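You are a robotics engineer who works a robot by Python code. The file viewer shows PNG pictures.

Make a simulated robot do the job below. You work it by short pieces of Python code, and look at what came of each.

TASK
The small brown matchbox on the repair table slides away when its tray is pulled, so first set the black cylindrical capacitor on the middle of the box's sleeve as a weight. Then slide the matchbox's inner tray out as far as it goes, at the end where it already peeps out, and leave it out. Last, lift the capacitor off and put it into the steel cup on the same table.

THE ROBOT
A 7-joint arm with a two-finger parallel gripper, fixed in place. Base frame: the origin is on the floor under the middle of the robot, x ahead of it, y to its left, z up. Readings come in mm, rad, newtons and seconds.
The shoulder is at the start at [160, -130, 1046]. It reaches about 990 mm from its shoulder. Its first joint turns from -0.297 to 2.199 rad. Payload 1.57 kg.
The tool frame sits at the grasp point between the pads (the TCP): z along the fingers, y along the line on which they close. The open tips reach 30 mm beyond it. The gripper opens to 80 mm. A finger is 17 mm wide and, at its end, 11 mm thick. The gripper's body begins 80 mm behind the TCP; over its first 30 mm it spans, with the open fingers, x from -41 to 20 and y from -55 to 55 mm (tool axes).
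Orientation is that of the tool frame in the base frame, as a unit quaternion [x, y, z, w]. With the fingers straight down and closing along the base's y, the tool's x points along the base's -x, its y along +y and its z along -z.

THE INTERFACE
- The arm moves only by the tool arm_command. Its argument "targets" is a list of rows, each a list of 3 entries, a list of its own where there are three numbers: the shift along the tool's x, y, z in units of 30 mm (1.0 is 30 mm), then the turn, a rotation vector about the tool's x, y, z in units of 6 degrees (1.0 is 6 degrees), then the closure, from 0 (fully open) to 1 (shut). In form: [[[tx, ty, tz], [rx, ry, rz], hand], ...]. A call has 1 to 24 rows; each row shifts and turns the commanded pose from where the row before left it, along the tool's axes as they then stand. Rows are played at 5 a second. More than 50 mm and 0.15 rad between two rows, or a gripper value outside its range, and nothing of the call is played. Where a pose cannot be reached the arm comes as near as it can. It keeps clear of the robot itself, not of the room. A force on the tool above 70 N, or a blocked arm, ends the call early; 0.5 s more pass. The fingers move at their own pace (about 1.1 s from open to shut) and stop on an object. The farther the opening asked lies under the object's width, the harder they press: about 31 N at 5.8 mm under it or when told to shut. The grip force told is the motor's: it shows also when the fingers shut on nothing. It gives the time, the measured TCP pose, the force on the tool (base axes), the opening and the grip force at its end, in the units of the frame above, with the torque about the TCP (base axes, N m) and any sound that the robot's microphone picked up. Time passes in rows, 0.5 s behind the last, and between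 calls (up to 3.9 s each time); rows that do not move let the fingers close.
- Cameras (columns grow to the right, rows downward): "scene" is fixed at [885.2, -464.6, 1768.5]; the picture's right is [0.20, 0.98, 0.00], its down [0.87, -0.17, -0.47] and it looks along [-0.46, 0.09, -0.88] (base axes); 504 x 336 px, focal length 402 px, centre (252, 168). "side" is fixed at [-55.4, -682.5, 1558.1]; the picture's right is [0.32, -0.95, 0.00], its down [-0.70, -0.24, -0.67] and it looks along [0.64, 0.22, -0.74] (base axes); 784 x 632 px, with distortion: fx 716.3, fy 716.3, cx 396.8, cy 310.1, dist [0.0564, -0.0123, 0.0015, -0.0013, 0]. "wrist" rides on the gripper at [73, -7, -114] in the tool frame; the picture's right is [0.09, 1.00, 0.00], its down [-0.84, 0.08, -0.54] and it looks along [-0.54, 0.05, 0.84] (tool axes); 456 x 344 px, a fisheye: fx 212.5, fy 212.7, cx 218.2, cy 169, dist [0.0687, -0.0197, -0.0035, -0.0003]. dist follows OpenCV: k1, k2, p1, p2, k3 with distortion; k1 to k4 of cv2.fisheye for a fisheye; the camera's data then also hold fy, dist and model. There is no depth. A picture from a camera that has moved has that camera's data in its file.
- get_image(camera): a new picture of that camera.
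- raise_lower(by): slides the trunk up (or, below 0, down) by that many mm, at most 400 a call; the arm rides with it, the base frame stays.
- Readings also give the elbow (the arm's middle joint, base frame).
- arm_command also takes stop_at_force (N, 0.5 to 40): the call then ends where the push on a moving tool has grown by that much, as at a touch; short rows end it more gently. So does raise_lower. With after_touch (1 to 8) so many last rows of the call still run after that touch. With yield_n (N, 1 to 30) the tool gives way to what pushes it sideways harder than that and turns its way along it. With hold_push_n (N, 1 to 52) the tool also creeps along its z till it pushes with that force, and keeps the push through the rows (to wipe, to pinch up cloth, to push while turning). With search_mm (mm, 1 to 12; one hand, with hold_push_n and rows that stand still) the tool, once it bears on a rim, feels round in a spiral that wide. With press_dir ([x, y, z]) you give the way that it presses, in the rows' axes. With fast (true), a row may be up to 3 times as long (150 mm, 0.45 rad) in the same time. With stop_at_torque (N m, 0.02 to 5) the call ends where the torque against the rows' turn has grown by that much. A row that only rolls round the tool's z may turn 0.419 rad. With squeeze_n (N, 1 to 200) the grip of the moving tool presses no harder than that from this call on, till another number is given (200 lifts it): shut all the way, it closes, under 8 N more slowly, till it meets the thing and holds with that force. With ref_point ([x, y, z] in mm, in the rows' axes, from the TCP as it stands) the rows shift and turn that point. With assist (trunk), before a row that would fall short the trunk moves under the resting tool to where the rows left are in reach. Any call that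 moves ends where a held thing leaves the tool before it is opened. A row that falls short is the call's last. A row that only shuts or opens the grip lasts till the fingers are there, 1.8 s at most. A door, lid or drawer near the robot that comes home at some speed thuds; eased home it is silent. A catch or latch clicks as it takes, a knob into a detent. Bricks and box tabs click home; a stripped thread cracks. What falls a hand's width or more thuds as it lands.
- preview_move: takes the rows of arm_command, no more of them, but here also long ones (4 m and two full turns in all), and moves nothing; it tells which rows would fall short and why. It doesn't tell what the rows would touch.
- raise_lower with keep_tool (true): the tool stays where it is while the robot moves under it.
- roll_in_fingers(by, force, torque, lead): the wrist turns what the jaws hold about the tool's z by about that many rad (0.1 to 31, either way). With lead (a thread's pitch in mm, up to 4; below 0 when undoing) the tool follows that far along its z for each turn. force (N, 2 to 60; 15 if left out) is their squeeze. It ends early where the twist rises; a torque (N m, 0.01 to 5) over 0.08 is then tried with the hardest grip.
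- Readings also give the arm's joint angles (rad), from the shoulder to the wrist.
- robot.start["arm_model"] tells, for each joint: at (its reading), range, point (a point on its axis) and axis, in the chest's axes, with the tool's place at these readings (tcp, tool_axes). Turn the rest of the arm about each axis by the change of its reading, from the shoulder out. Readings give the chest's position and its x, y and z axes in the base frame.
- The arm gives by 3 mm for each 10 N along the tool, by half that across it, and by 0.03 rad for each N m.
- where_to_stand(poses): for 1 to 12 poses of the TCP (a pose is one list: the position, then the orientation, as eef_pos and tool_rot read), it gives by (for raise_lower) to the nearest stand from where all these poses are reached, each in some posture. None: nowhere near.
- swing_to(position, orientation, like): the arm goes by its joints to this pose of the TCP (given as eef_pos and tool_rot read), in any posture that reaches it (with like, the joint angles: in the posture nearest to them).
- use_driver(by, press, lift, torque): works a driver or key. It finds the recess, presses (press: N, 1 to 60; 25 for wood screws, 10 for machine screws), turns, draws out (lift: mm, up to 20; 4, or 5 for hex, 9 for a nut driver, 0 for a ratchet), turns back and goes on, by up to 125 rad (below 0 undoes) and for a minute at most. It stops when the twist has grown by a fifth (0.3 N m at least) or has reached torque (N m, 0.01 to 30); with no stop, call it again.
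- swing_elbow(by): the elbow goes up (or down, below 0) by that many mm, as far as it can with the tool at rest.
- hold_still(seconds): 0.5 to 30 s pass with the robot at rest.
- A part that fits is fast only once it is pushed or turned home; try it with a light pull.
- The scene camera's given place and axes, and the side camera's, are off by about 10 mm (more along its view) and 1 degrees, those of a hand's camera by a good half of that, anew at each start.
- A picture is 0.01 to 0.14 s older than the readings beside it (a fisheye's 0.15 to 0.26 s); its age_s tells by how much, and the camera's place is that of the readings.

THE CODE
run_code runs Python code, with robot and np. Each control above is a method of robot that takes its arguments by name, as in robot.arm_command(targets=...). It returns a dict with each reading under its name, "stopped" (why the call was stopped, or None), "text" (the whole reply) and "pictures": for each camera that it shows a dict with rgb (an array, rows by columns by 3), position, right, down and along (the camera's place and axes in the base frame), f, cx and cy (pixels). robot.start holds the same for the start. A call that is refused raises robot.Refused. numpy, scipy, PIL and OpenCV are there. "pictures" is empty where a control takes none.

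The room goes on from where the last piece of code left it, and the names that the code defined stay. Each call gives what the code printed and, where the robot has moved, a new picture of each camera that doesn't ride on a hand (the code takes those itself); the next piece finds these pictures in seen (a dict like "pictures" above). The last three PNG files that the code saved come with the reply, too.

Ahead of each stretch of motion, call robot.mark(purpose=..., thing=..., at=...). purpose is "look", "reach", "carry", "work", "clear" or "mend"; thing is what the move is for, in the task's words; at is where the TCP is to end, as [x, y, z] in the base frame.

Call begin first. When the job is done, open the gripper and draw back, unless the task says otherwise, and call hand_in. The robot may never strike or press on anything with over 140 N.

Request:
begin()

```text
The code runs in /workdir/runs/start0.
time: 0.0
eef_pos: [708.5, -34.6, 1049.6]
tool_rot: [-0.001, 1.0, 0.0, 0.0]
force: [0.6, -1.0, 0.3]
wrist_torque: [-0.02, -0.01, 0.0]
width: 80.1
grasp_force: 0.0
joint angles: [-0.208, 0.466, -0.052, 1.532, 0.026, 1.143, 0.15]
elbow: [370.3, -87.5, 1390.0]
trunk travel left (down, up): [-621.0, 169.0]
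chest position: [159.3, -0.3, 1047.2]
chest axes: [[1.0, 0.0002, -0.0006], [-0.0002, 1.0, -0.0003], [0.0006, 0.0003, 1.0]]
at 0 s; pictures: scene, side
```

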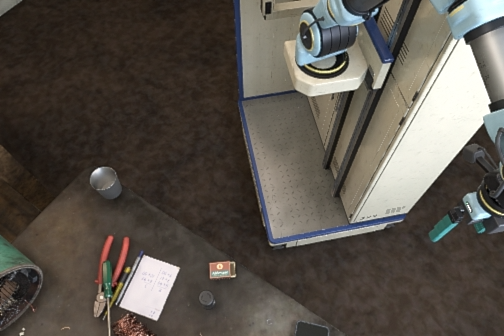

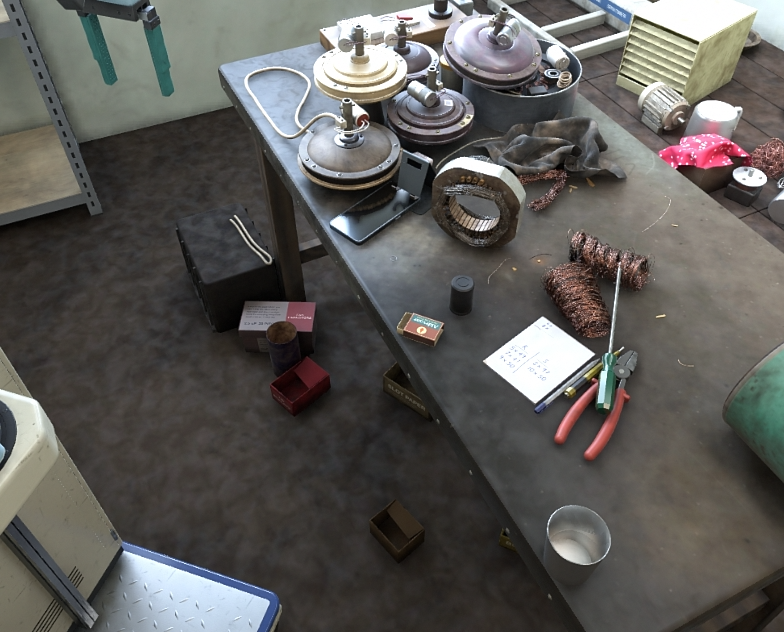

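```python
import numpy as np, cv2
from PIL import Image
s=robot.start
print(s.keys())
print(s['arm_model'])
for k,p in s['pictures'].items():
    print(k,{a:(b if a!='rgb' else b.shape) for a,b in p.items()})
def crop(p,x0,y0,x1,y1,sc,name):
    im=Image.fromarray(p['rgb'].astype(np.uint8)).crop((x0,y0,x1,y1)).resize(((x1-x0)*sc,(y1-y0)*sc),Image.BICUBIC)
    im.save(name)
crop(s['pictures']['scene'],180,240,260,320,12,'a.png')
crop(s['pictures']['side'],380,260,500,360,9,'b.png')
w=robot.get_image(camera='wrist')
print(w['text'])
p=w['pictures']['wrist']
print({a:(b if a!='rgb' else b.shape) for a,b in p.items()})
crop(p,0,0,456,344,2,'c.png')
```

```text
dict_keys(['stopped', 'text', 'time', 'eef_pos', 'tool_rot', 'force', 'wrist_torque', 'width', 'grasp_force', 'joint angles', 'elbow', 'trunk travel left (down, up)', 'chest position', 'chest axes', 'pictures', 'arm_model'])
{'at': [-0.20787, 0.46513, -0.05253, 1.5331, 0.02531, 1.14406, 0.15045], 'range': [[-0.2618, 2.16421], [-0.31416, 2.70526], [-2.56563, 2.56563], [0.03491, 2.56563], [-2.86234, 2.86234], [-2.00713, 2.00713], [-3.00197, 3.00197]], 'point': [[-0.5, -130.3, -99.6], [-0.6, -130.3, 0.4], [52.4, -119.1, 108.5], [210.5, -87.9, 343.1], [329.3, -68.9, 331.4], [547.9, -35.8, 231.0], [548.0, -35.8, 161.0]], 'axis': [[0.0006, 0.0003, -1.0], [-0.2063, 0.9785, 0.0002], [0.4384, 0.0923, 0.894], [-0.1602, 0.9868, -0.0233], [0.9003, 0.1364, -0.4134], [-0.1499, 0.9887, -0.0002], [0.0006, -0.0002, -1.0]], 'slides': [False, False, False, False, False, False, False], 'tcp': [548.1, -35.8, 6.0], 'tool_axes': [[-1.0, 0.0, -0.0006], [0.0, 1.0, -0.0002], [0.0006, -0.0002, -1.0]]}
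scene {'position': array([ 885.2, -464.6, 1768.5]), 'right': array([0.1978, 0.9802, 0.    ]), 'down': array([ 0.8657, -0.1747, -0.469 ]), 'along': array([-0.4598,  0.0928, -0.8832]), 'f': 401.7, 'cx': 252.0, 'cy': 168.0, 'age_s': 0.091, 'rgb': (336, 504, 3)}
wrist {'position': array([ 637.1,  -40.8, 1164.9]), 'right': array([-0.092 ,  0.9957, -0.0011]), 'down': array([0.8372, 0.0778, 0.5414]), 'along': array([ 0.5392,  0.0488, -0.8408]), 'f': 212.5, 'cx': 218.2, 'cy': 169.0, 'fy': 212.7, 'dist': array([ 0.0687, -0.0197, -0.0035, -0.0003]), 'model': 'fisheye', 'age_s': 0.216, 'rgb': (344, 456, 3)}
side {'position': array([ -55.4, -682.5, 1558.1]), 'right': array([ 0.3231, -0.9463,  0.    ]), 'down': array([-0.6998, -0.239 , -0.6732]), 'along': array([ 0.637 ,  0.2175, -0.7395]), 'f': 716.3, 'cx': 396.8, 'cy': 310.1, 'fy': 716.3, 'dist': array([ 0.0564, -0.0123,  0.0015, -0.0013,  0.    ]), 'model': 'radial', 'age_s': 0.111, 'rgb': (632, 784, 3)}
taken
{'position': array([ 637.1,  -40.8, 1164.9]), 'right': array([-0.092 ,  0.9957, -0.0011]), 'down': array([0.8372, 0.0778, 0.5414]), 'along': array([ 0.5392,  0.0488, -0.8408]), 'f': 212.5, 'cx': 218.2, 'cy': 169.0, 'fy': 212.7, 'dist': array([ 0.0687, -0.0197, -0.0035, -0.0003]), 'model': 'fisheye', 'age_s': 0.216, 'rgb': (344, 456, 3)}
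at 0 s; pictures: a.png, b.png, c.png
```

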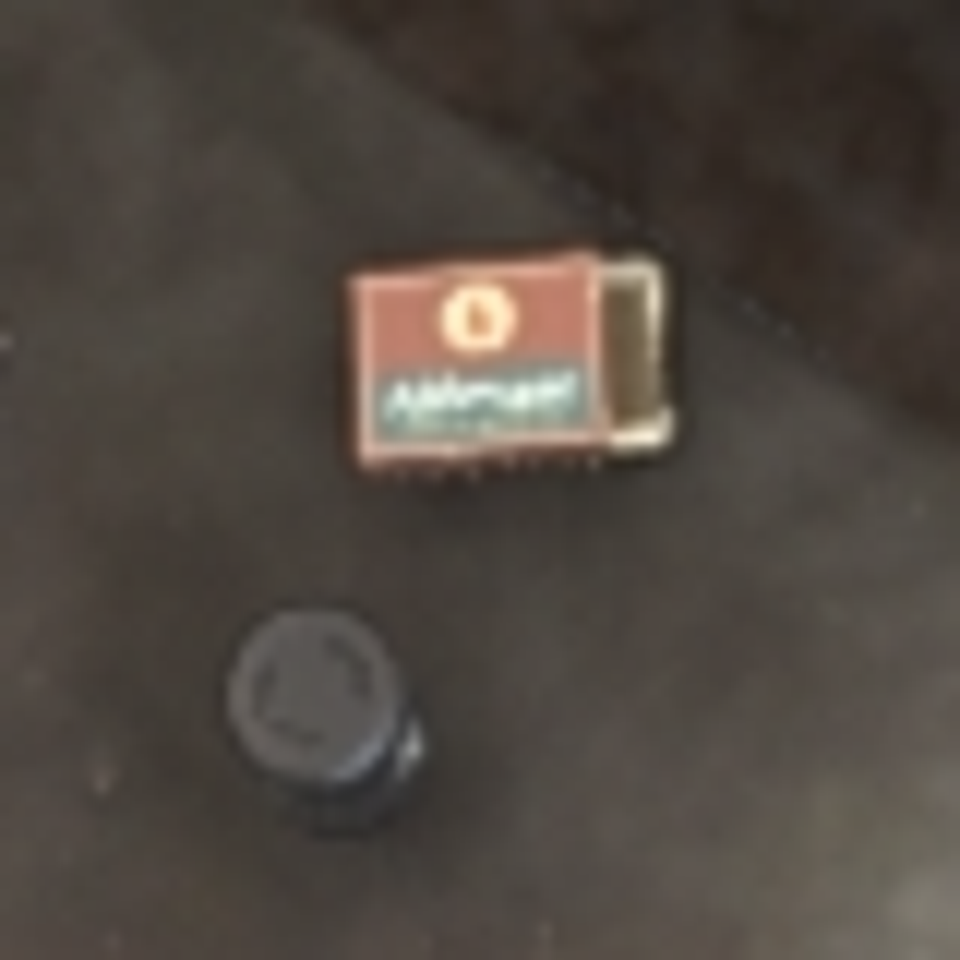

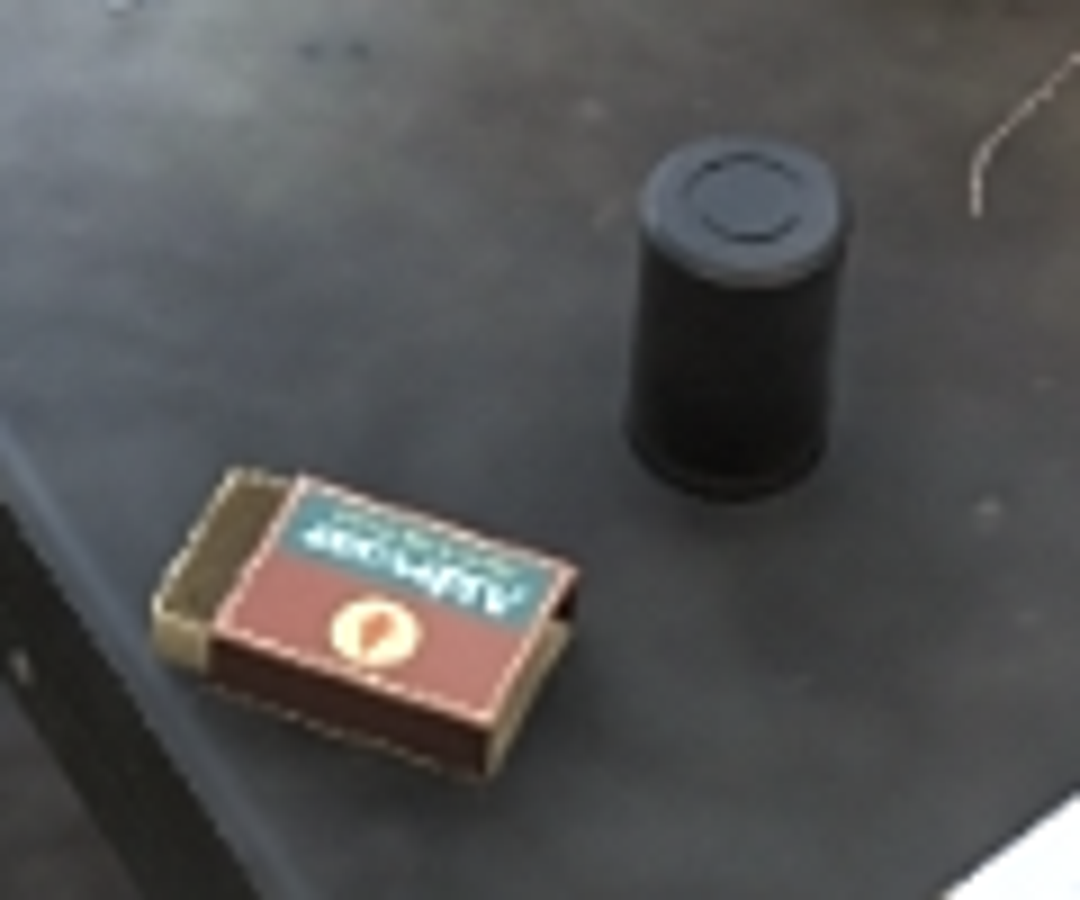

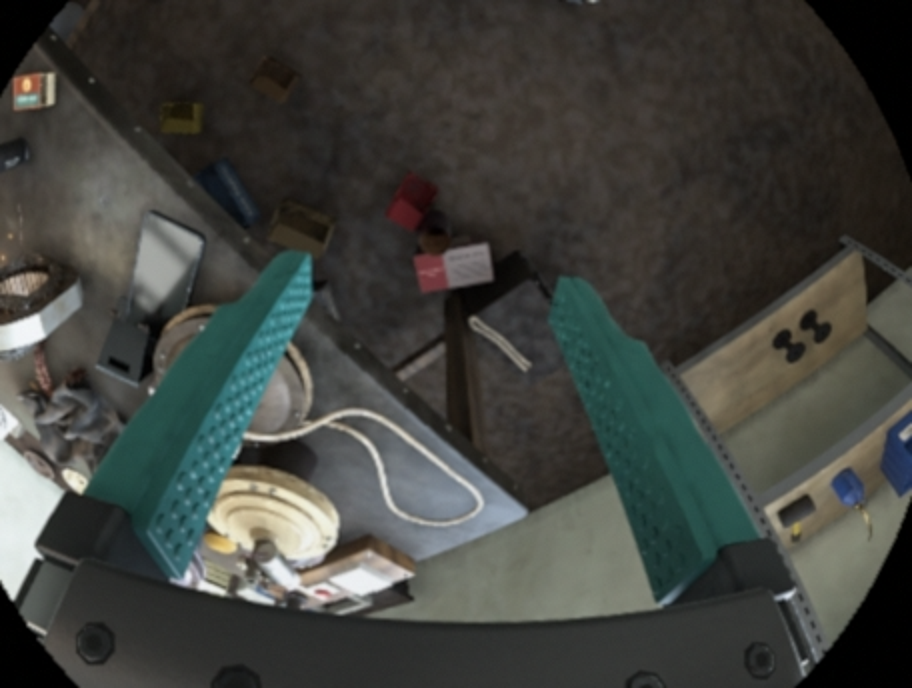

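```python
from scipy.spatial.transform import Rotation as Rot
def Kmat(p): return np.array([[p['f'],0,p['cx']],[0,p.get('fy',p['f']),p['cy']],[0,0,1.]])
def camR(p): return np.stack([p['right'],p['down'],p['along']],1)
def ray(p,u,v):
    pt=np.array([[[u,v]]],float)
    if p.get('model')=='fisheye':
        n=cv2.fisheye.undistortPoints(pt,Kmat(p),np.array(p['dist'],float).reshape(4,1))[0,0]
    elif 'dist' in p:
        n=cv2.undistortPoints(pt,Kmat(p),np.array(p['dist'],float))[0,0]
    else:
        n=np.array([(u-p['cx'])/p['f'],(v-p['cy'])/p['f']])
    d=camR(p)@np.array([n[0],n[1],1.]); return np.array(p['position'],float),d/np.linalg.norm(d)
def proj(p,X):
    X=np.atleast_2d(np.array(X,float)); c=(X-p['position'])@camR(p)
    if p.get('model')=='fisheye':
        r=np.hypot(c[:,0],c[:,1]); th=np.arctan2(r,c[:,2]); k=p['dist']
        td=th*(1+k[0]*th**2+k[1]*th**4+k[2]*th**6+k[3]*th**8)
        return np.stack([p['cx']+p['f']*td*c[:,0]/r,p['cy']+p['fy']*td*c[:,1]/r],1)
    d=np.array(p.get('dist',np.zeros(5)),float)
    return cv2.projectPoints(c,np.zeros(3),np.zeros(3),Kmat(p),d)[0][:,0]
def tri(rays):
    A=np.zeros((3,3));b=np.zeros(3)
    for o,d in rays:
        M=np.eye(3)-np.outer(d,d);A+=M;b+=M@o
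    X=np.linalg.solve(A,b)
    return X,[float(np.linalg.norm(np.cross(X-o,d))) for o,d in rays]
def onz(p,u,v,z):
    o,d=ray(p,u,v); return o+d*(z-o[2])/d[2]
np.set_printoptions(precision=1,suppress=True)
SC=s['pictures']['scene'];SI=s['pictures']['side'];W0=p
A=lambda x,y:(180+x/12-.5,240+y/12-.5)
B=lambda x,y:(380+x/9-.5,260+y/9-.5)
pairs={'sl -x -y':(A(352,272),B(492,722)),'sl +x -y':(A(362,462),B(578,568)),'sl +x +y':(A(612,440),B(302,476)),'sl -x +y':(A(598,254),B(213,630)),
'tray -x':(A(660,262),B(153,603)),'tray +x':(A(673,440),B(234,468)),'cap top':(A(314,694),B(745,203))}
for k,(a,b) in pairs.items():
    print(k,*tri([ray(SC,*a),ray(SI,*b)]))
crop(SC,70,150,150,220,12,'a.png')
crop(SI,520,490,640,600,8,'b.png')
crop(W0,0,20,80,100,10,'c.png')
```

```text
sl -x -y [ 600.5 -517.9  753.1] [1.444023518195106, 1.444023518195183]
sl +x -y [ 639.6 -521.5  750.3] [1.8271166793781928, 1.827116679378318]
sl +x +y [ 645.3 -470.4  749. ] [0.9730421796564793, 0.9730421796564195]
sl -x +y [ 606.5 -467.   750.4] [0.48747394460451726, 0.4874739446044616]
tray -x [ 610.4 -454.8  748.5] [0.06835659528113222, 0.06835659528095174]
tray +x [ 646.9 -457.9  744.9] [1.0007756916888642, 1.0007756916889974]
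cap top [ 691.9 -534.2  790.9] [2.789612809250156, 2.789612809250007]
at 0 s; pictures: a.png, b.png, c.png
```

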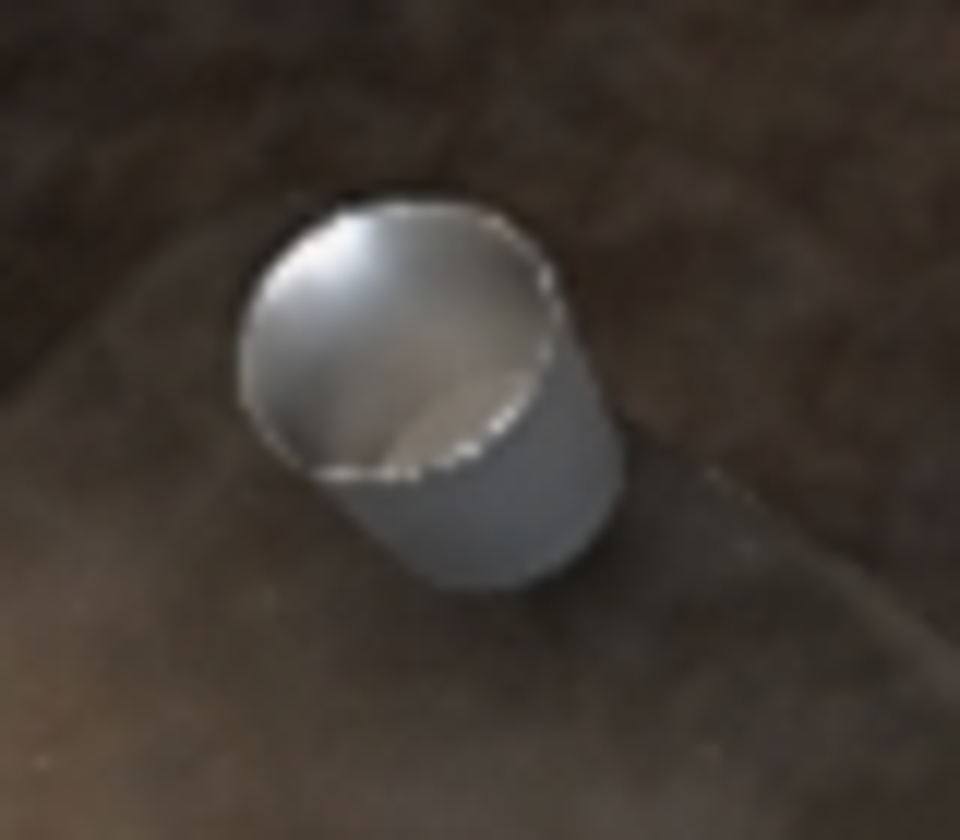

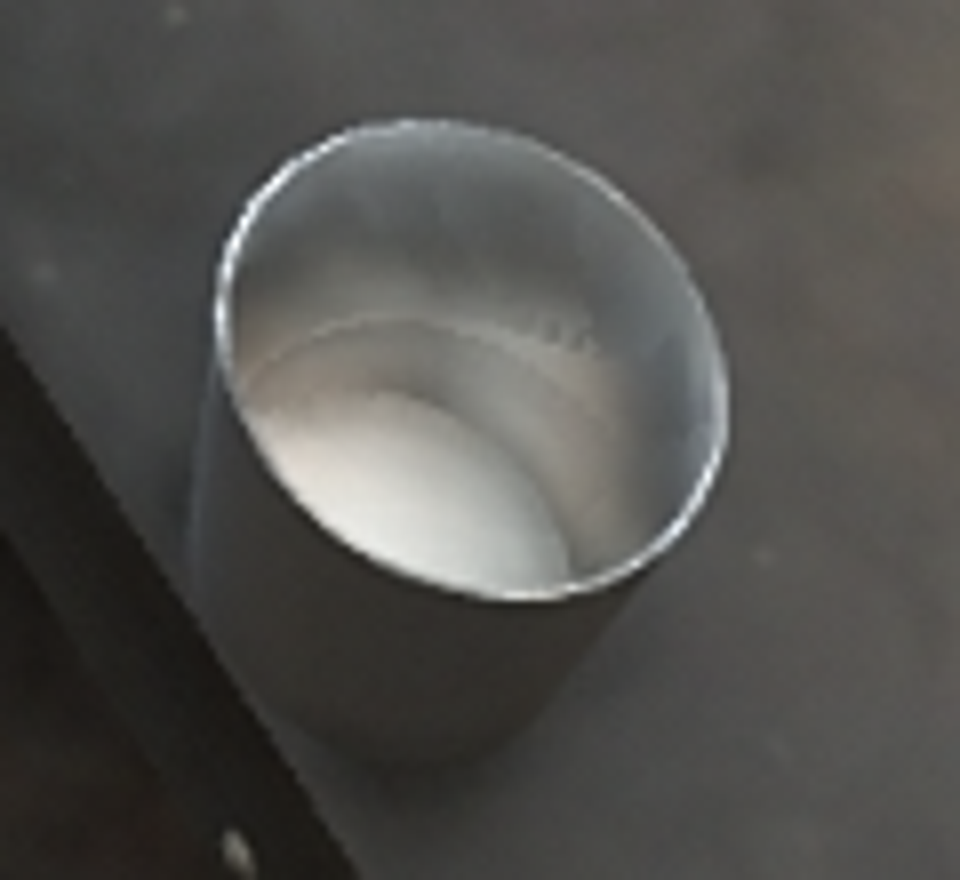

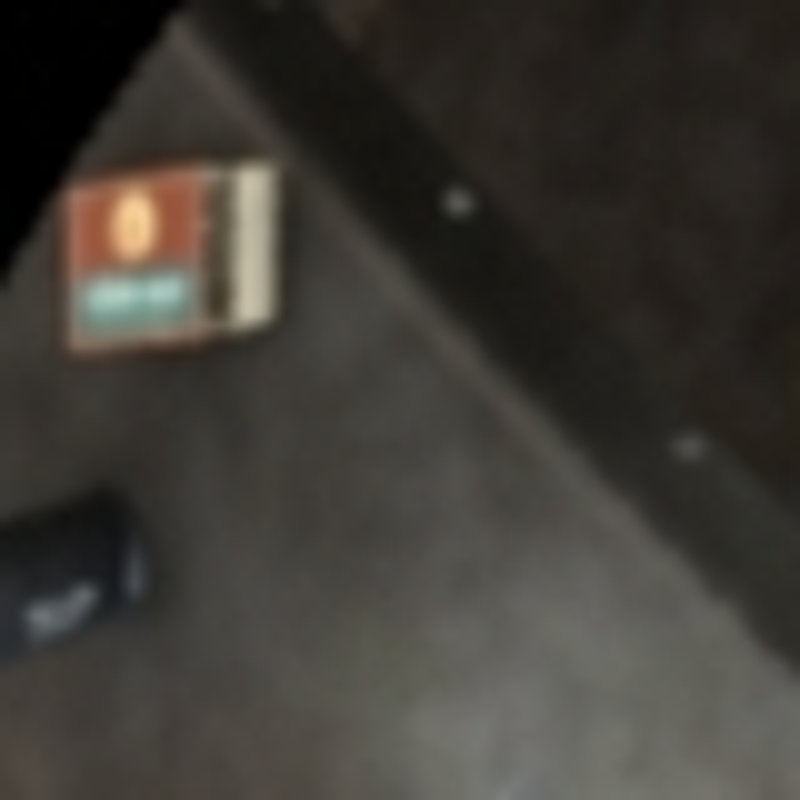

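```python
A2=lambda x,y:(70+x/12-.5,150+y/12-.5)
B2=lambda x,y:(520+x/8-.5,490+y/8-.5)
X,e=tri([ray(SC,*A2(399,339)),ray(SI,*B2(472,360))]);print('cup rim',X,e)
def fitcirc(P):
    P=np.array(P)[:,:2];M=np.c_[2*P,np.ones(len(P))];r=np.linalg.lstsq(M,(P**2).sum(1),rcond=None)[0]
    R=np.sqrt(r[2]+r[0]**2+r[1]**2);return r[:2],R,np.linalg.norm(P-r[:2],axis=1)-R
rimS=[(222,300),(262,198),(335,143),(425,124),(540,148),(650,228),(712,335),(722,430),(680,530),(600,585),(520,597),(420,578),(320,520),(250,425)]
rimC=[(243,360),(275,275),(345,220),(420,203),(500,222),(548,285),(545,355),(505,420),(440,463),(360,475),(300,462),(258,420)]
print(fitcirc([onz(SI,*B2(*q),X[2]) for q in rimS]))
print(fitcirc([onz(SC,*A2(*q),X[2]) for q in rimC]))
crop(SI,40,0,200,120,6,'a.png')
crop(SC,404,120,504,260,7,'b.png')
crop(SI,300,120,680,480,3,'c.png')
```

```text
cup rim [ 338.3 -757.8  813.6] [0.9594556031914062, 0.9594556031914414]
(array([ 338.9, -756.6]), np.float64(33.40475131811154), array([ 0.1,  0.1,  0. ,  0.1,  0.1, -0.1, -0.2, -0.1,  0.2,  0.2, -0. ,
       -0.1,  0.1, -0.3]))
(array([ 337.9, -759.1]), np.float64(33.871623127526526), array([-0.3, -0. ,  0.1, -0.1,  0.2,  0. , -0.2, -0. ,  0.1, -0.2,  0.5,
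       -0.1]))
at 0 s; pictures: a.png, b.png, c.png
```

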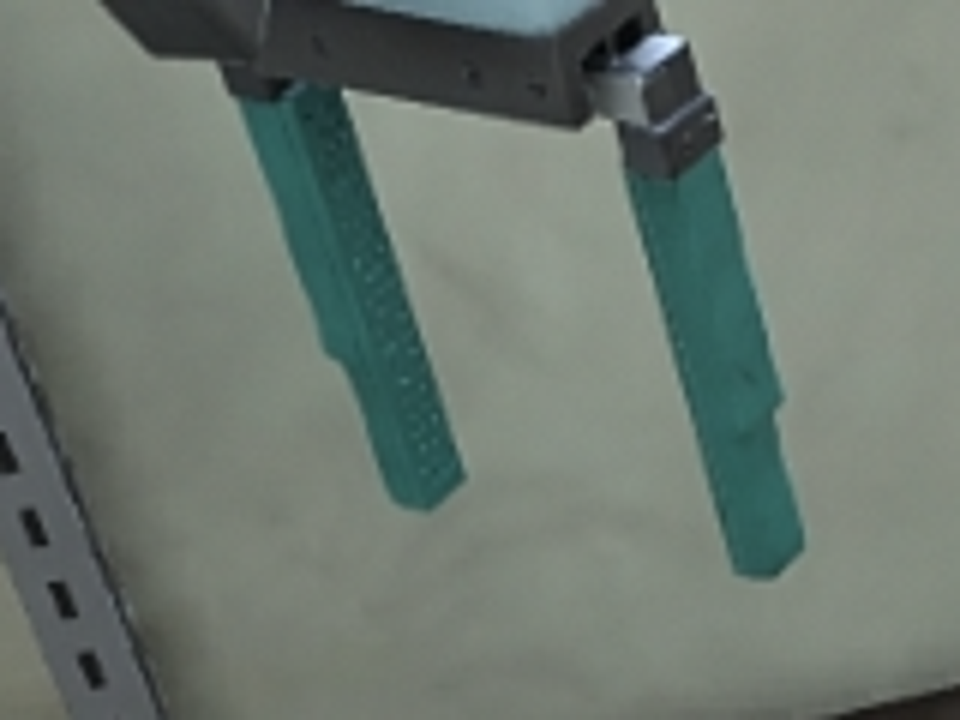

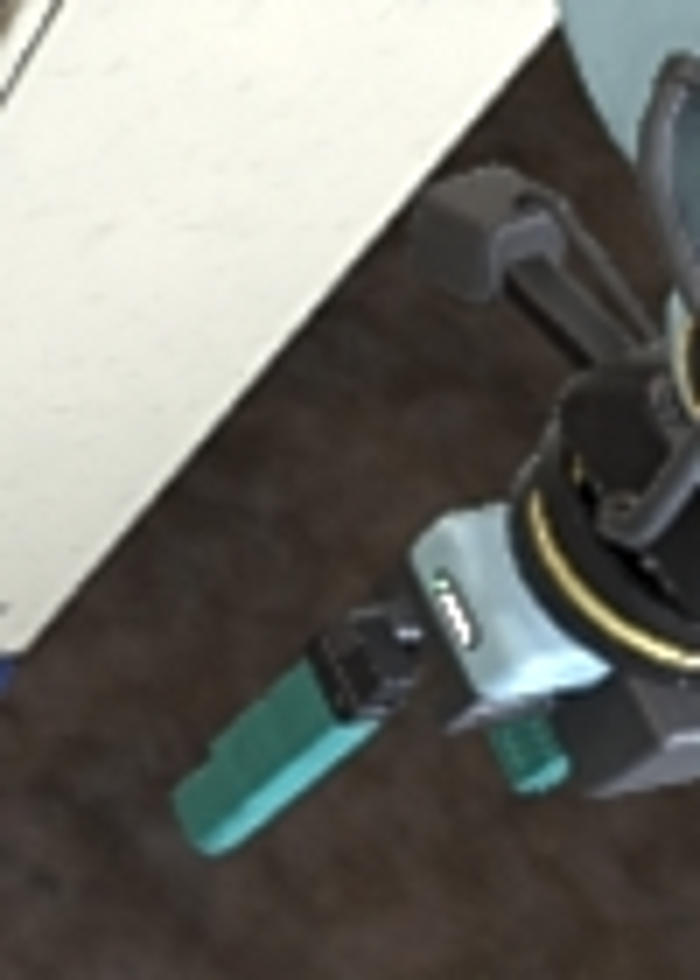

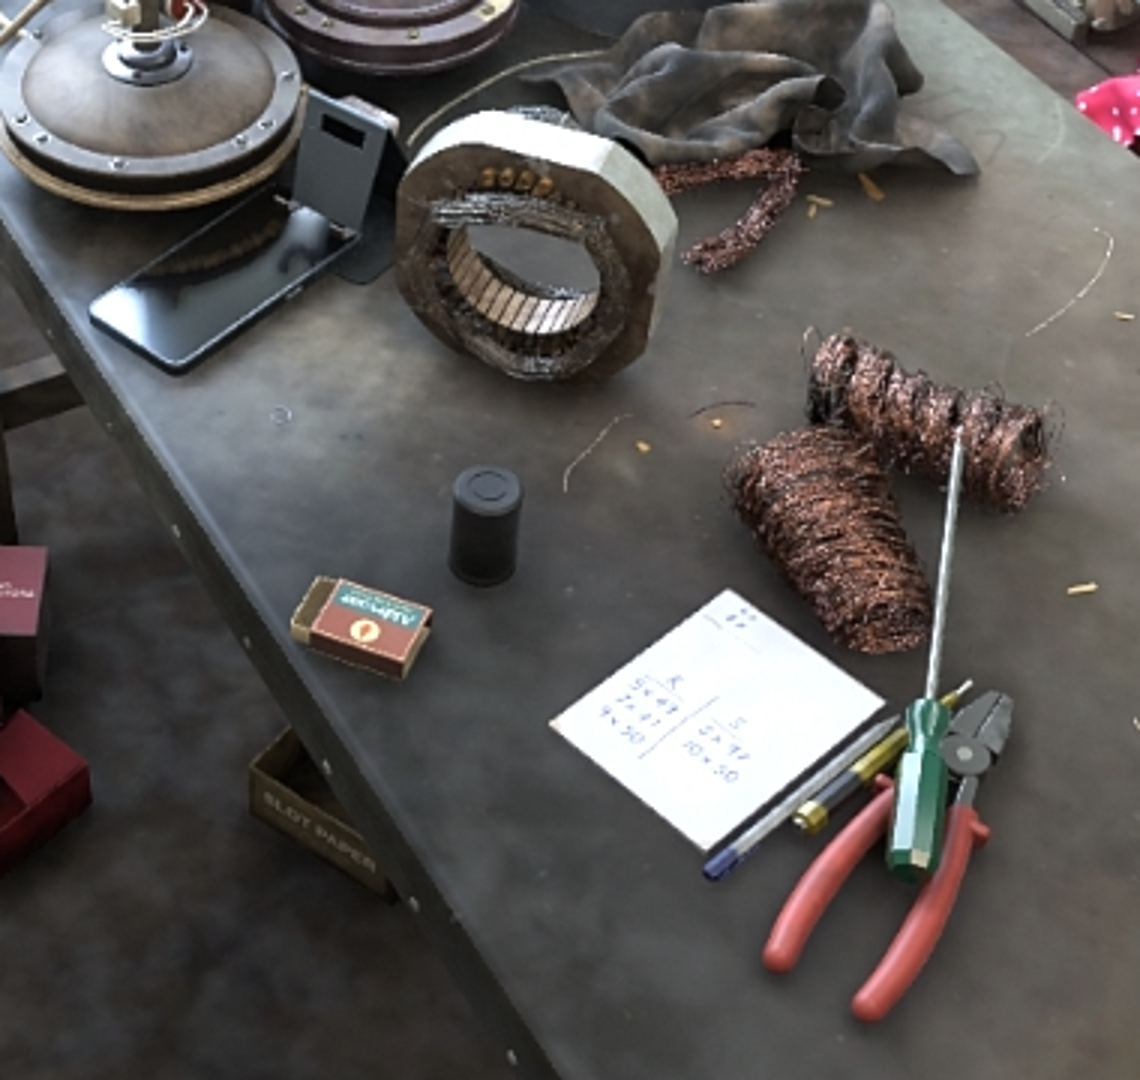

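```python
def Rof(r): return Rot.from_quat(r['tool_rot']).as_matrix()
def finger_lines(r,th=11,z0=-10,z1=30):
    R=Rof(r);t=np.array(r['eef_pos']);w=r['width']/2;L=[]
    for sg in(-1,1):
        q=[(-8.5,sg*w),(8.5,sg*w),(8.5,sg*(w+th)),(-8.5,sg*(w+th))]
        L.append([t+R@np.array([a,b,z1]) for a,b in q+q[:1]])
        for a,b in q:L.append([t+R@np.array([a,b,z]) for z in np.linspace(z0,z1,5)])
    return L
def show(p,box,sc,name,lines=(),gamma=1.0,col=(255,0,0)):
    x0,y0,x1,y1=box
    im=np.array(Image.fromarray((255*(p['rgb']/255.)**gamma).astype(np.uint8)).crop(box).resize(((x1-x0)*sc,(y1-y0)*sc),Image.BICUBIC))
    for l in lines:
        uv=(proj(p,l)+.5-[x0,y0])*sc
        cv2.polylines(im,[np.round(uv*16).astype(np.int32)],False,col,1,cv2.LINE_AA,4)
    Image.fromarray(im).save(name)
def circ(c,r,z,n=48): return [[c[0]+r*np.cos(a),c[1]+r*np.sin(a),z] for a in np.linspace(0,2*np.pi,n)]
FL=finger_lines(s)
show(SI,(40,0,200,120),6,'a.png',FL);show(SC,(404,180,504,260),9,'b.png',FL);show(W0,(100,100,340,220),5,'c.png',FL)
C=lambda x,y:(300+x/3-.5,120+y/3-.5)
for a,b in [((179.5,267),C(549,722)),((157,320),C(729,589)),((118,305),C(887,707))]:
    print('paper',*tri([ray(SC,*a),ray(SI,*b)]))
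print('cap top',fitcirc([onz(SI,*B(*q),791) for q in [(640,210),(670,160),(745,135),(820,160),(850,205),(820,258),(745,278),(670,255)]]))
print('cap bottom',[ (z,fitcirc([onz(SI,*B(*q),z) for q in [(625,430),(650,478),(725,503),(795,482),(828,435)]])[:2]) for z in (730,735,740)])
print('ring foot',onz(SI,*C(540,380),735),onz(SI,*C(430,330),750),onz(SI,*C(640,350),750))
```

```text
paper [ 595.  -593.4  742.6] [1.8689097711346816, 1.868909771134471]
paper [ 711.1 -660.1  740.3] [3.3890177513906328, 3.389017751390557]
paper [ 658.  -748.4  743.1] [4.8920341065292074, 4.892034106529438]
cap top (array([ 690.3, -531.8]), np.float64(16.99431367539522), array([ 0.6, -0.8, -0.1,  0.2,  0.5, -0.4, -0.4,  0.3]))
cap bottom [(730, (array([ 696.2, -530.7]), np.float64(17.681493325395763))), (735, (array([ 691.7, -531.6]), np.float64(17.5747339163621))), (740, (array([ 687.2, -532.5]), np.float64(17.4679745073019)))]
ring foot [ 837.1 -525.5  735. ] [ 841.2 -459.   750. ] [ 862.9 -575.1  750. ]
at 0 s; pictures: a.png, b.png, c.png
```

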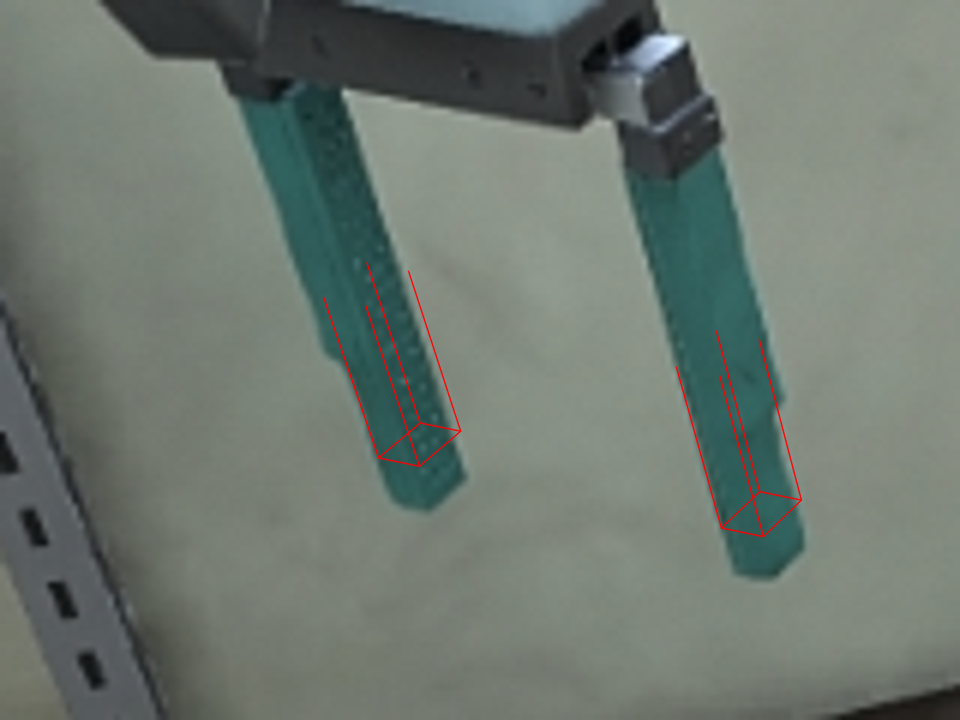

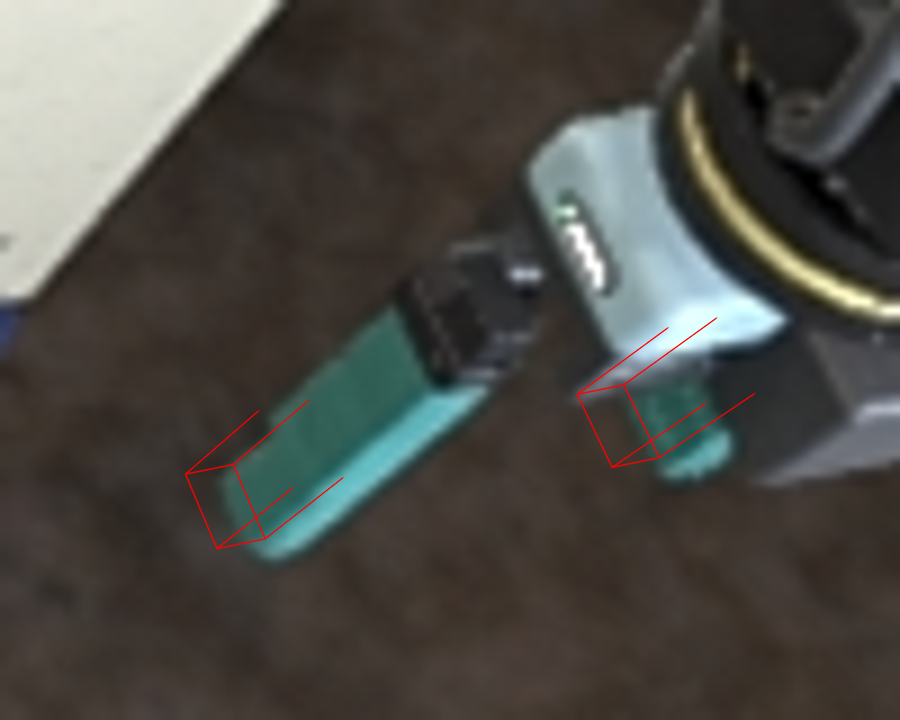

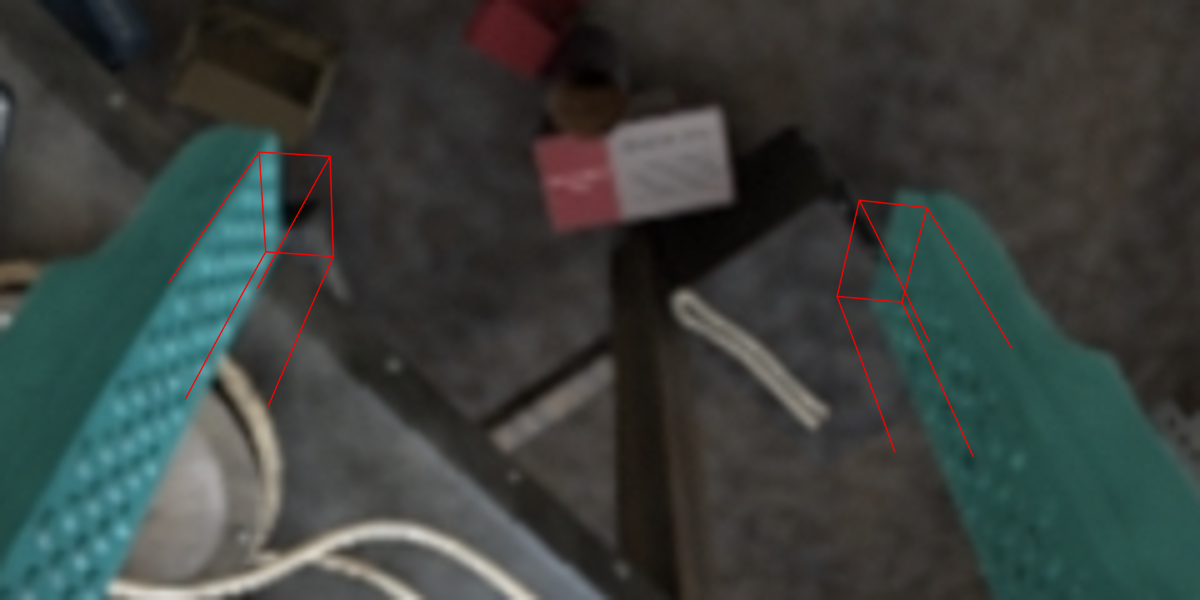

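```python
show(W0,(0,0,300,280),4,'a.png',gamma=0.7)
show(SI,(160,40,460,430),3,'b.png',gamma=0.8)
show(W0,(20,110,420,330),3,'c.png',gamma=0.7)
```

```text
at 0 s; pictures: a.png, b.png, c.png
```

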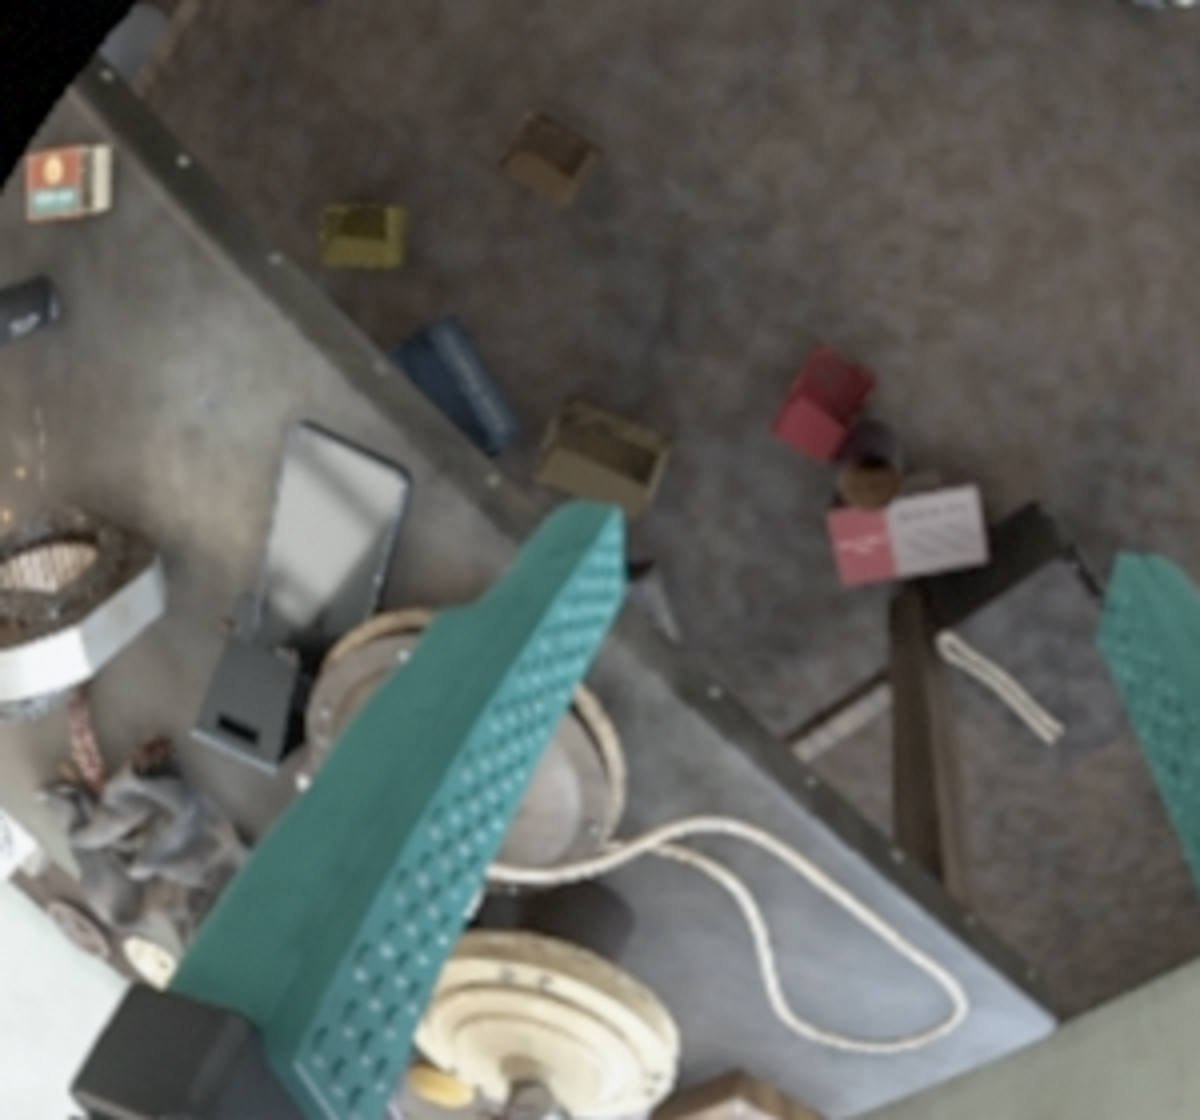

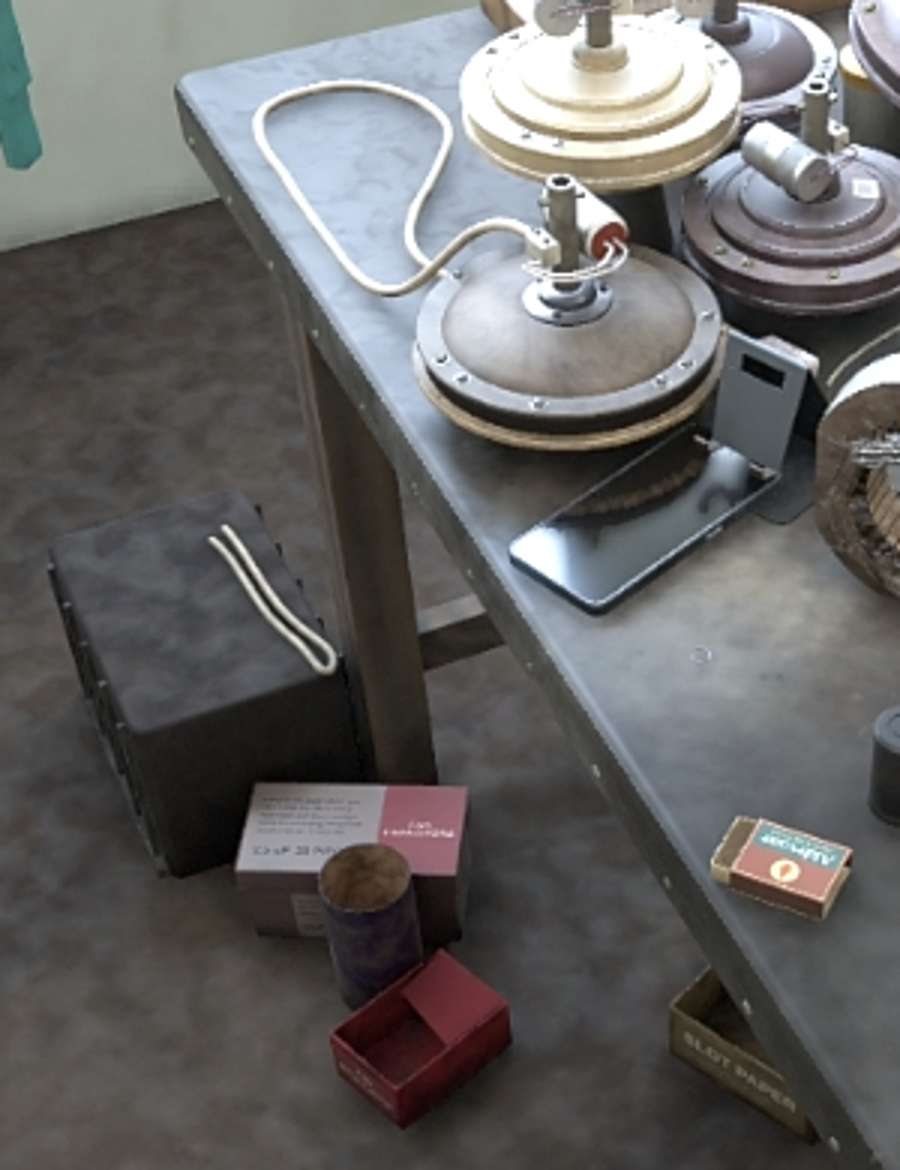

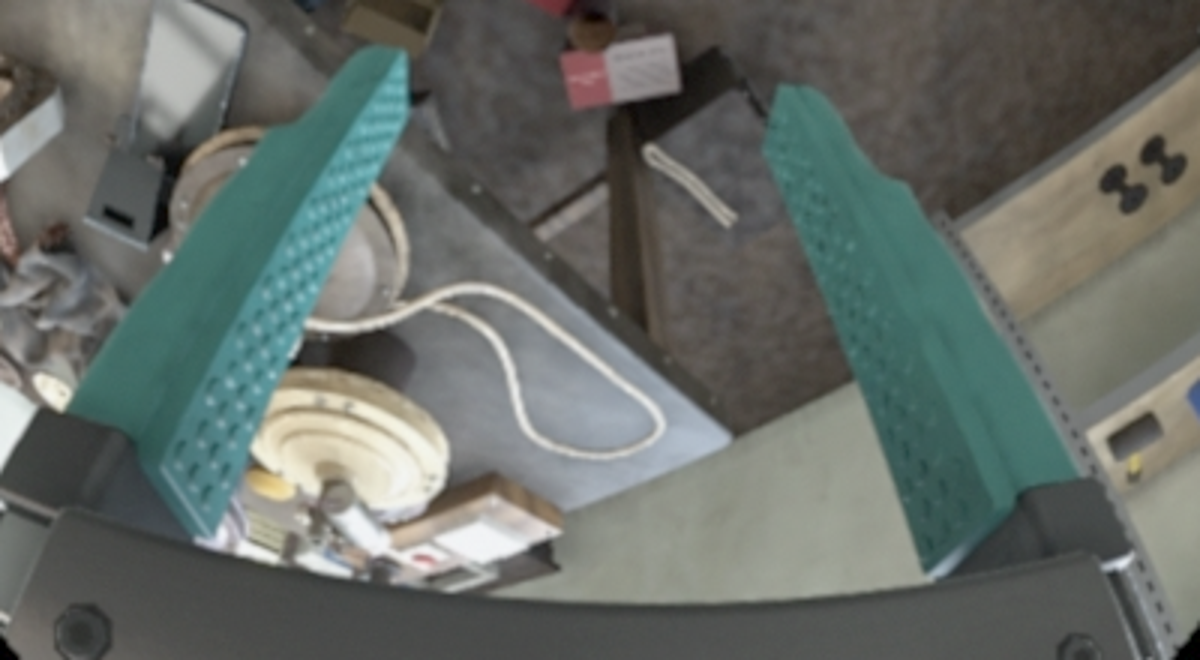

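```python
from scipy.optimize import least_squares
PICS={'SC':('scene',SC,s),'SI':('side',SI,s),'W0':('wrist',W0,s)}
OBS=[];TOBS=[]
def cv(box,sc): return lambda x,y:(box[0]+x/sc-.5,box[1]+y/sc-.5)
def ob(pic,f,d,sig=0.6):
    for k,q in d.items(): OBS.append((pic,k,np.array(f(*q)),sig))
def tob(pic,f,l,sig=0.7):
    for X,q in l: TOBS.append((pic,np.array(X,float),np.array(f(*q)),sig))
ob('SC',A,{'s00':(352,272),'s10':(362,462),'s11':(612,440),'s01':(598,254),'t0':(660,262),'t1':(673,440),'cap':(314,694),'logo':(479,318)},0.4)
ob('SI',B,{'s00':(492,722),'s10':(578,568),'s11':(302,476),'s01':(213,630),'t0':(153,603),'t1':(234,468),'cap':(745,203),'logo':(375,633)},0.4)
ob('SC',A2,{'cup':(399,339)},0.4);ob('SI',B2,{'cup':(472,360)},0.5)
Wa=cv((0,0),4);Sb=cv((160,40),3)
ob('W0',Wa,{'r0':(106,75),'r1':(183,161),'r2':(276,259),'r3':(381,368),'r4':(493,481),'r6':(714,691),'r7':(812,781),'r8':(897,855),'r9':(970,919),'r10':(1030,974),
 'b0':(975,484),'b1':(989,562),'b2':(843,586),'b3':(827,511),'wash':(205,401),'logo':(53,170),'s10':(27,221),'slot':(238,729)},0.6)
ob('SI',Sb,{'r0':(747,1006),'r1':(667,882),'r2':(596,771),'r3':(531,668),'r4':(470,573),'r6':(362,407),'r7':(315,333),'r8':(270,265),'r9':(230,201),'r10':(191,141),
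 'b0':(234,870),'b1':(255,783),'b2':(468,786),'b3':(457,875),'wash':(701,655),'slot':(763,371)},0.6)
tob('W0',cv((100,100),5),[((8.5,-40,30),(278,132)),((-8.5,-40,30),(283,243)),((8.5,40,30),(898,190)),((-8.5,40,30),(873,297))])
tob('SI',cv((40,0),6),[((8.5,40,30),(427,512)),((-8.5,40,30),(467,478)),((8.5,-40,30),(734,573))])
tob('SC',cv((404,180),9),[((-8.5,-40,30),(295,556))],1.0)
def corr(p,d):
    q=dict(p);R=camR(p);U,_,Vt=np.linalg.svd(R);R=U@Vt
    q['position']=np.array(p['position'])+R@d[:3];R2=R@Rot.from_rotvec(np.radians(d[3:])).as_matrix()
    q['right'],q['down'],q['along']=R2.T;return q
CAMS=['scene','side','wrist'];DC={c:np.zeros(6) for c in CAMS};PT={}
SIG={'scene':[8,8,20,1,1,1],'side':[8,8,20,1,1,1],'wrist':[5,5,14,.6,.6,.6]}
def ba(verbose=True):
    names=sorted({o[1] for o in OBS if sum(q[1]==o[1] for q in OBS)>1})
    obs=[o for o in OBS if o[1] in names]
    X0=[tri([ray(corr(PICS[o[0]][1],DC[PICS[o[0]][0]]),*o[2]) for o in obs if o[1]==n])[0] for n in names]
    def res(x,detail=False):
        D={c:x[6*i:6*i+6] for i,c in enumerate(CAMS)};P=x[18:].reshape(-1,3)
        out=[];det=[]
        for k,(c,p,r) in PICS.items():
            q=corr(p,D[c]);oo=[o for o in obs if o[0]==k];tt=[o for o in TOBS if o[0]==k]
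            Xs=[P[names.index(o[1])] for o in oo]+[np.array(r['eef_pos'])+Rof(r)@o[1] for o in tt]
            if not Xs: continue
            e=proj(q,Xs)-np.array([o[2] for o in oo+tt])
            out.append((e/np.array([o[3] for o in oo+tt])[:,None]).ravel())
            det+=[(k,str(o[1]),ee) for o,ee in zip(oo+tt,e)]
        if detail:return det
        return np.concatenate(out+[D[c]/SIG[c] for c in CAMS])
    r=least_squares(res,np.concatenate([DC[c] for c in CAMS]+X0),loss='soft_l1',f_scale=2.0,x_scale='jac')
    sd=np.sqrt(np.diag(np.linalg.inv(r.jac.T@r.jac)))
    for i,c in enumerate(CAMS):DC[c]=r.x[6*i:6*i+6];print(c,np.round(DC[c],2).tolist(),sd[6*i:6*i+6])
    for i,n in enumerate(names):
        PT[n]=r.x[18+3*i:21+3*i]
        if verbose:print(n,PT[n],sd[18+3*i:21+3*i])
    print('big residuals',[(a,b,e) for a,b,e in res(r.x,True) if np.abs(e).max()>1.0])
ba()
```

```text
scene [3.4, 2.41, 13.16, 0.15, -0.29, -0.31] [7.2 6.3 8.9 0.4 0.4 0.4]
side [-6.82, -1.08, -11.16, 0.27, 0.39, 0.27] [ 6.3  5.8 12.7  0.4  0.4  0.3]
wrist [-0.29, -1.88, 24.3, -0.25, 0.46, -0.4] [1.1 0.9 0.8 0.4 0.4 0.3]
b0 [1011.7  129.8  100.8] [10.   8.  19.2]
b1 [1127.1  169.3   85.8] [12.8  9.3 21.6]
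b2 [1179.   -26.9   95.6] [12.7  7.6 20.6]
b3 [1074.3  -59.2   93.7] [10.5  7.1 19.1]
cap [ 691.  -533.2  800.3] [3.3 5.5 4.6]
cup [ 339.5 -757.3  811.7] [5.9 7.9 6. ]
logo [ 614.5 -492.7  759.2] [3.3 5.1 4.8]
r0 [ 561.2 -490.5  714.4] [3.8 5.2 5.4]
r1 [ 625.6 -426.1  714.2] [3.3 4.6 5.1]
r10 [1189.3  141.8  723.7] [13.7  7.2 11. ]
r2 [ 689.4 -362.5  713.6] [3.  4.1 5. ]
r3 [ 753.5 -298.7  714.2] [2.9 3.6 5.1]
r4 [ 816.9 -234.7  716. ] [3.1 3.2 5.2]
r6 [ 942.6 -107.3  718.1] [4.6 2.8 6. ]
r7 [1007.2  -43.5  717.8] [6.  3.1 6.8]
r8 [1067.9   19.3  719.2] [7.9 3.9 7.8]
r9 [1131.9   82.2  719. ] [10.5  5.3  9.3]
s00 [ 600.5 -517.   761.2] [3.5 5.3 5. ]
s01 [ 606.3 -466.9  759.6] [3.3 4.8 4.8]
s10 [ 639.1 -520.8  759.3] [3.3 5.4 4.9]
s11 [ 644.6 -470.4  758.9] [3.2 4.9 4.8]
slot [ 934.4 -379.3  814.1] [4.2 4.4 4.9]
t0 [ 610.1 -455.   758. ] [3.2 4.7 4.8]
t1 [ 646.  -457.9  755. ] [3.2 4.8 4.8]
wash [ 760.3 -399.4  748.6] [3.1 4.4 5. ]
big residuals []
at 0 s; pictures: none, as the robot has not moved
```

```python
def Rdown(deg):
    a=np.radians(deg);x=np.array([np.cos(a),np.sin(a),0]);z=np.array([0,0,-1.]);return np.stack([x,np.cross(z,x),z],1)
def rows_from(p0,R0,poses,hands):
    rows=[];p=np.array(p0,float);R=R0
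    for (q,Q),h in zip(poses,hands):
        t=R.T@(np.array(q)-p)/30;rv=np.degrees(Rot.from_matrix(R.T@Q).as_rotvec())/6
        rows.append([t.tolist(),rv.tolist(),float(h)]);p=np.array(q,float);R=Q
    return rows
sm=lambda t:t*t*(3-2*t)
def line(p0,R0,p1,R1,n,f=sm):
    rv=Rot.from_matrix(R0.T@R1).as_rotvec();p0=np.array(p0,float);p1=np.array(p1,float)
    return [(p0+(p1-p0)*f(i/n),R0@Rot.from_rotvec(rv*f(i/n)).as_matrix()) for i in range(1,n+1)]
RG=Rdown(83.6);qg=Rot.from_matrix(RG).as_quat().tolist()
cur=s
rows=rows_from(cur['eef_pos'],Rof(cur),line(cur['eef_pos'],Rof(cur),[691,-533,880],RG,18),np.linspace(0,0.2,18))
print(robot.preview_move(targets=rows)['text'])
print(robot.where_to_stand(poses=[list(x)+qg for x in ([691,-533,880],[691,-533,810],[628,-455,778],[633,-415,778],[339,-757,920],[339,-757,815])])['text'])
way=[[691,-533,880],[691,-533,812],[622,-494,850],[628,-455,850],[628,-455,778],[633,-415,778],[622,-494,850],[339,-757,920],[339,-757,815]]
print(robot.preview_move(targets=rows_from(cur['eef_pos'],Rof(cur),[(x,RG) for x in way],[0]*len(way)))['text'])
```

```text
every row is in reach
by: 0.0
every row is in reach
at 0 s; pictures: scene, side
```

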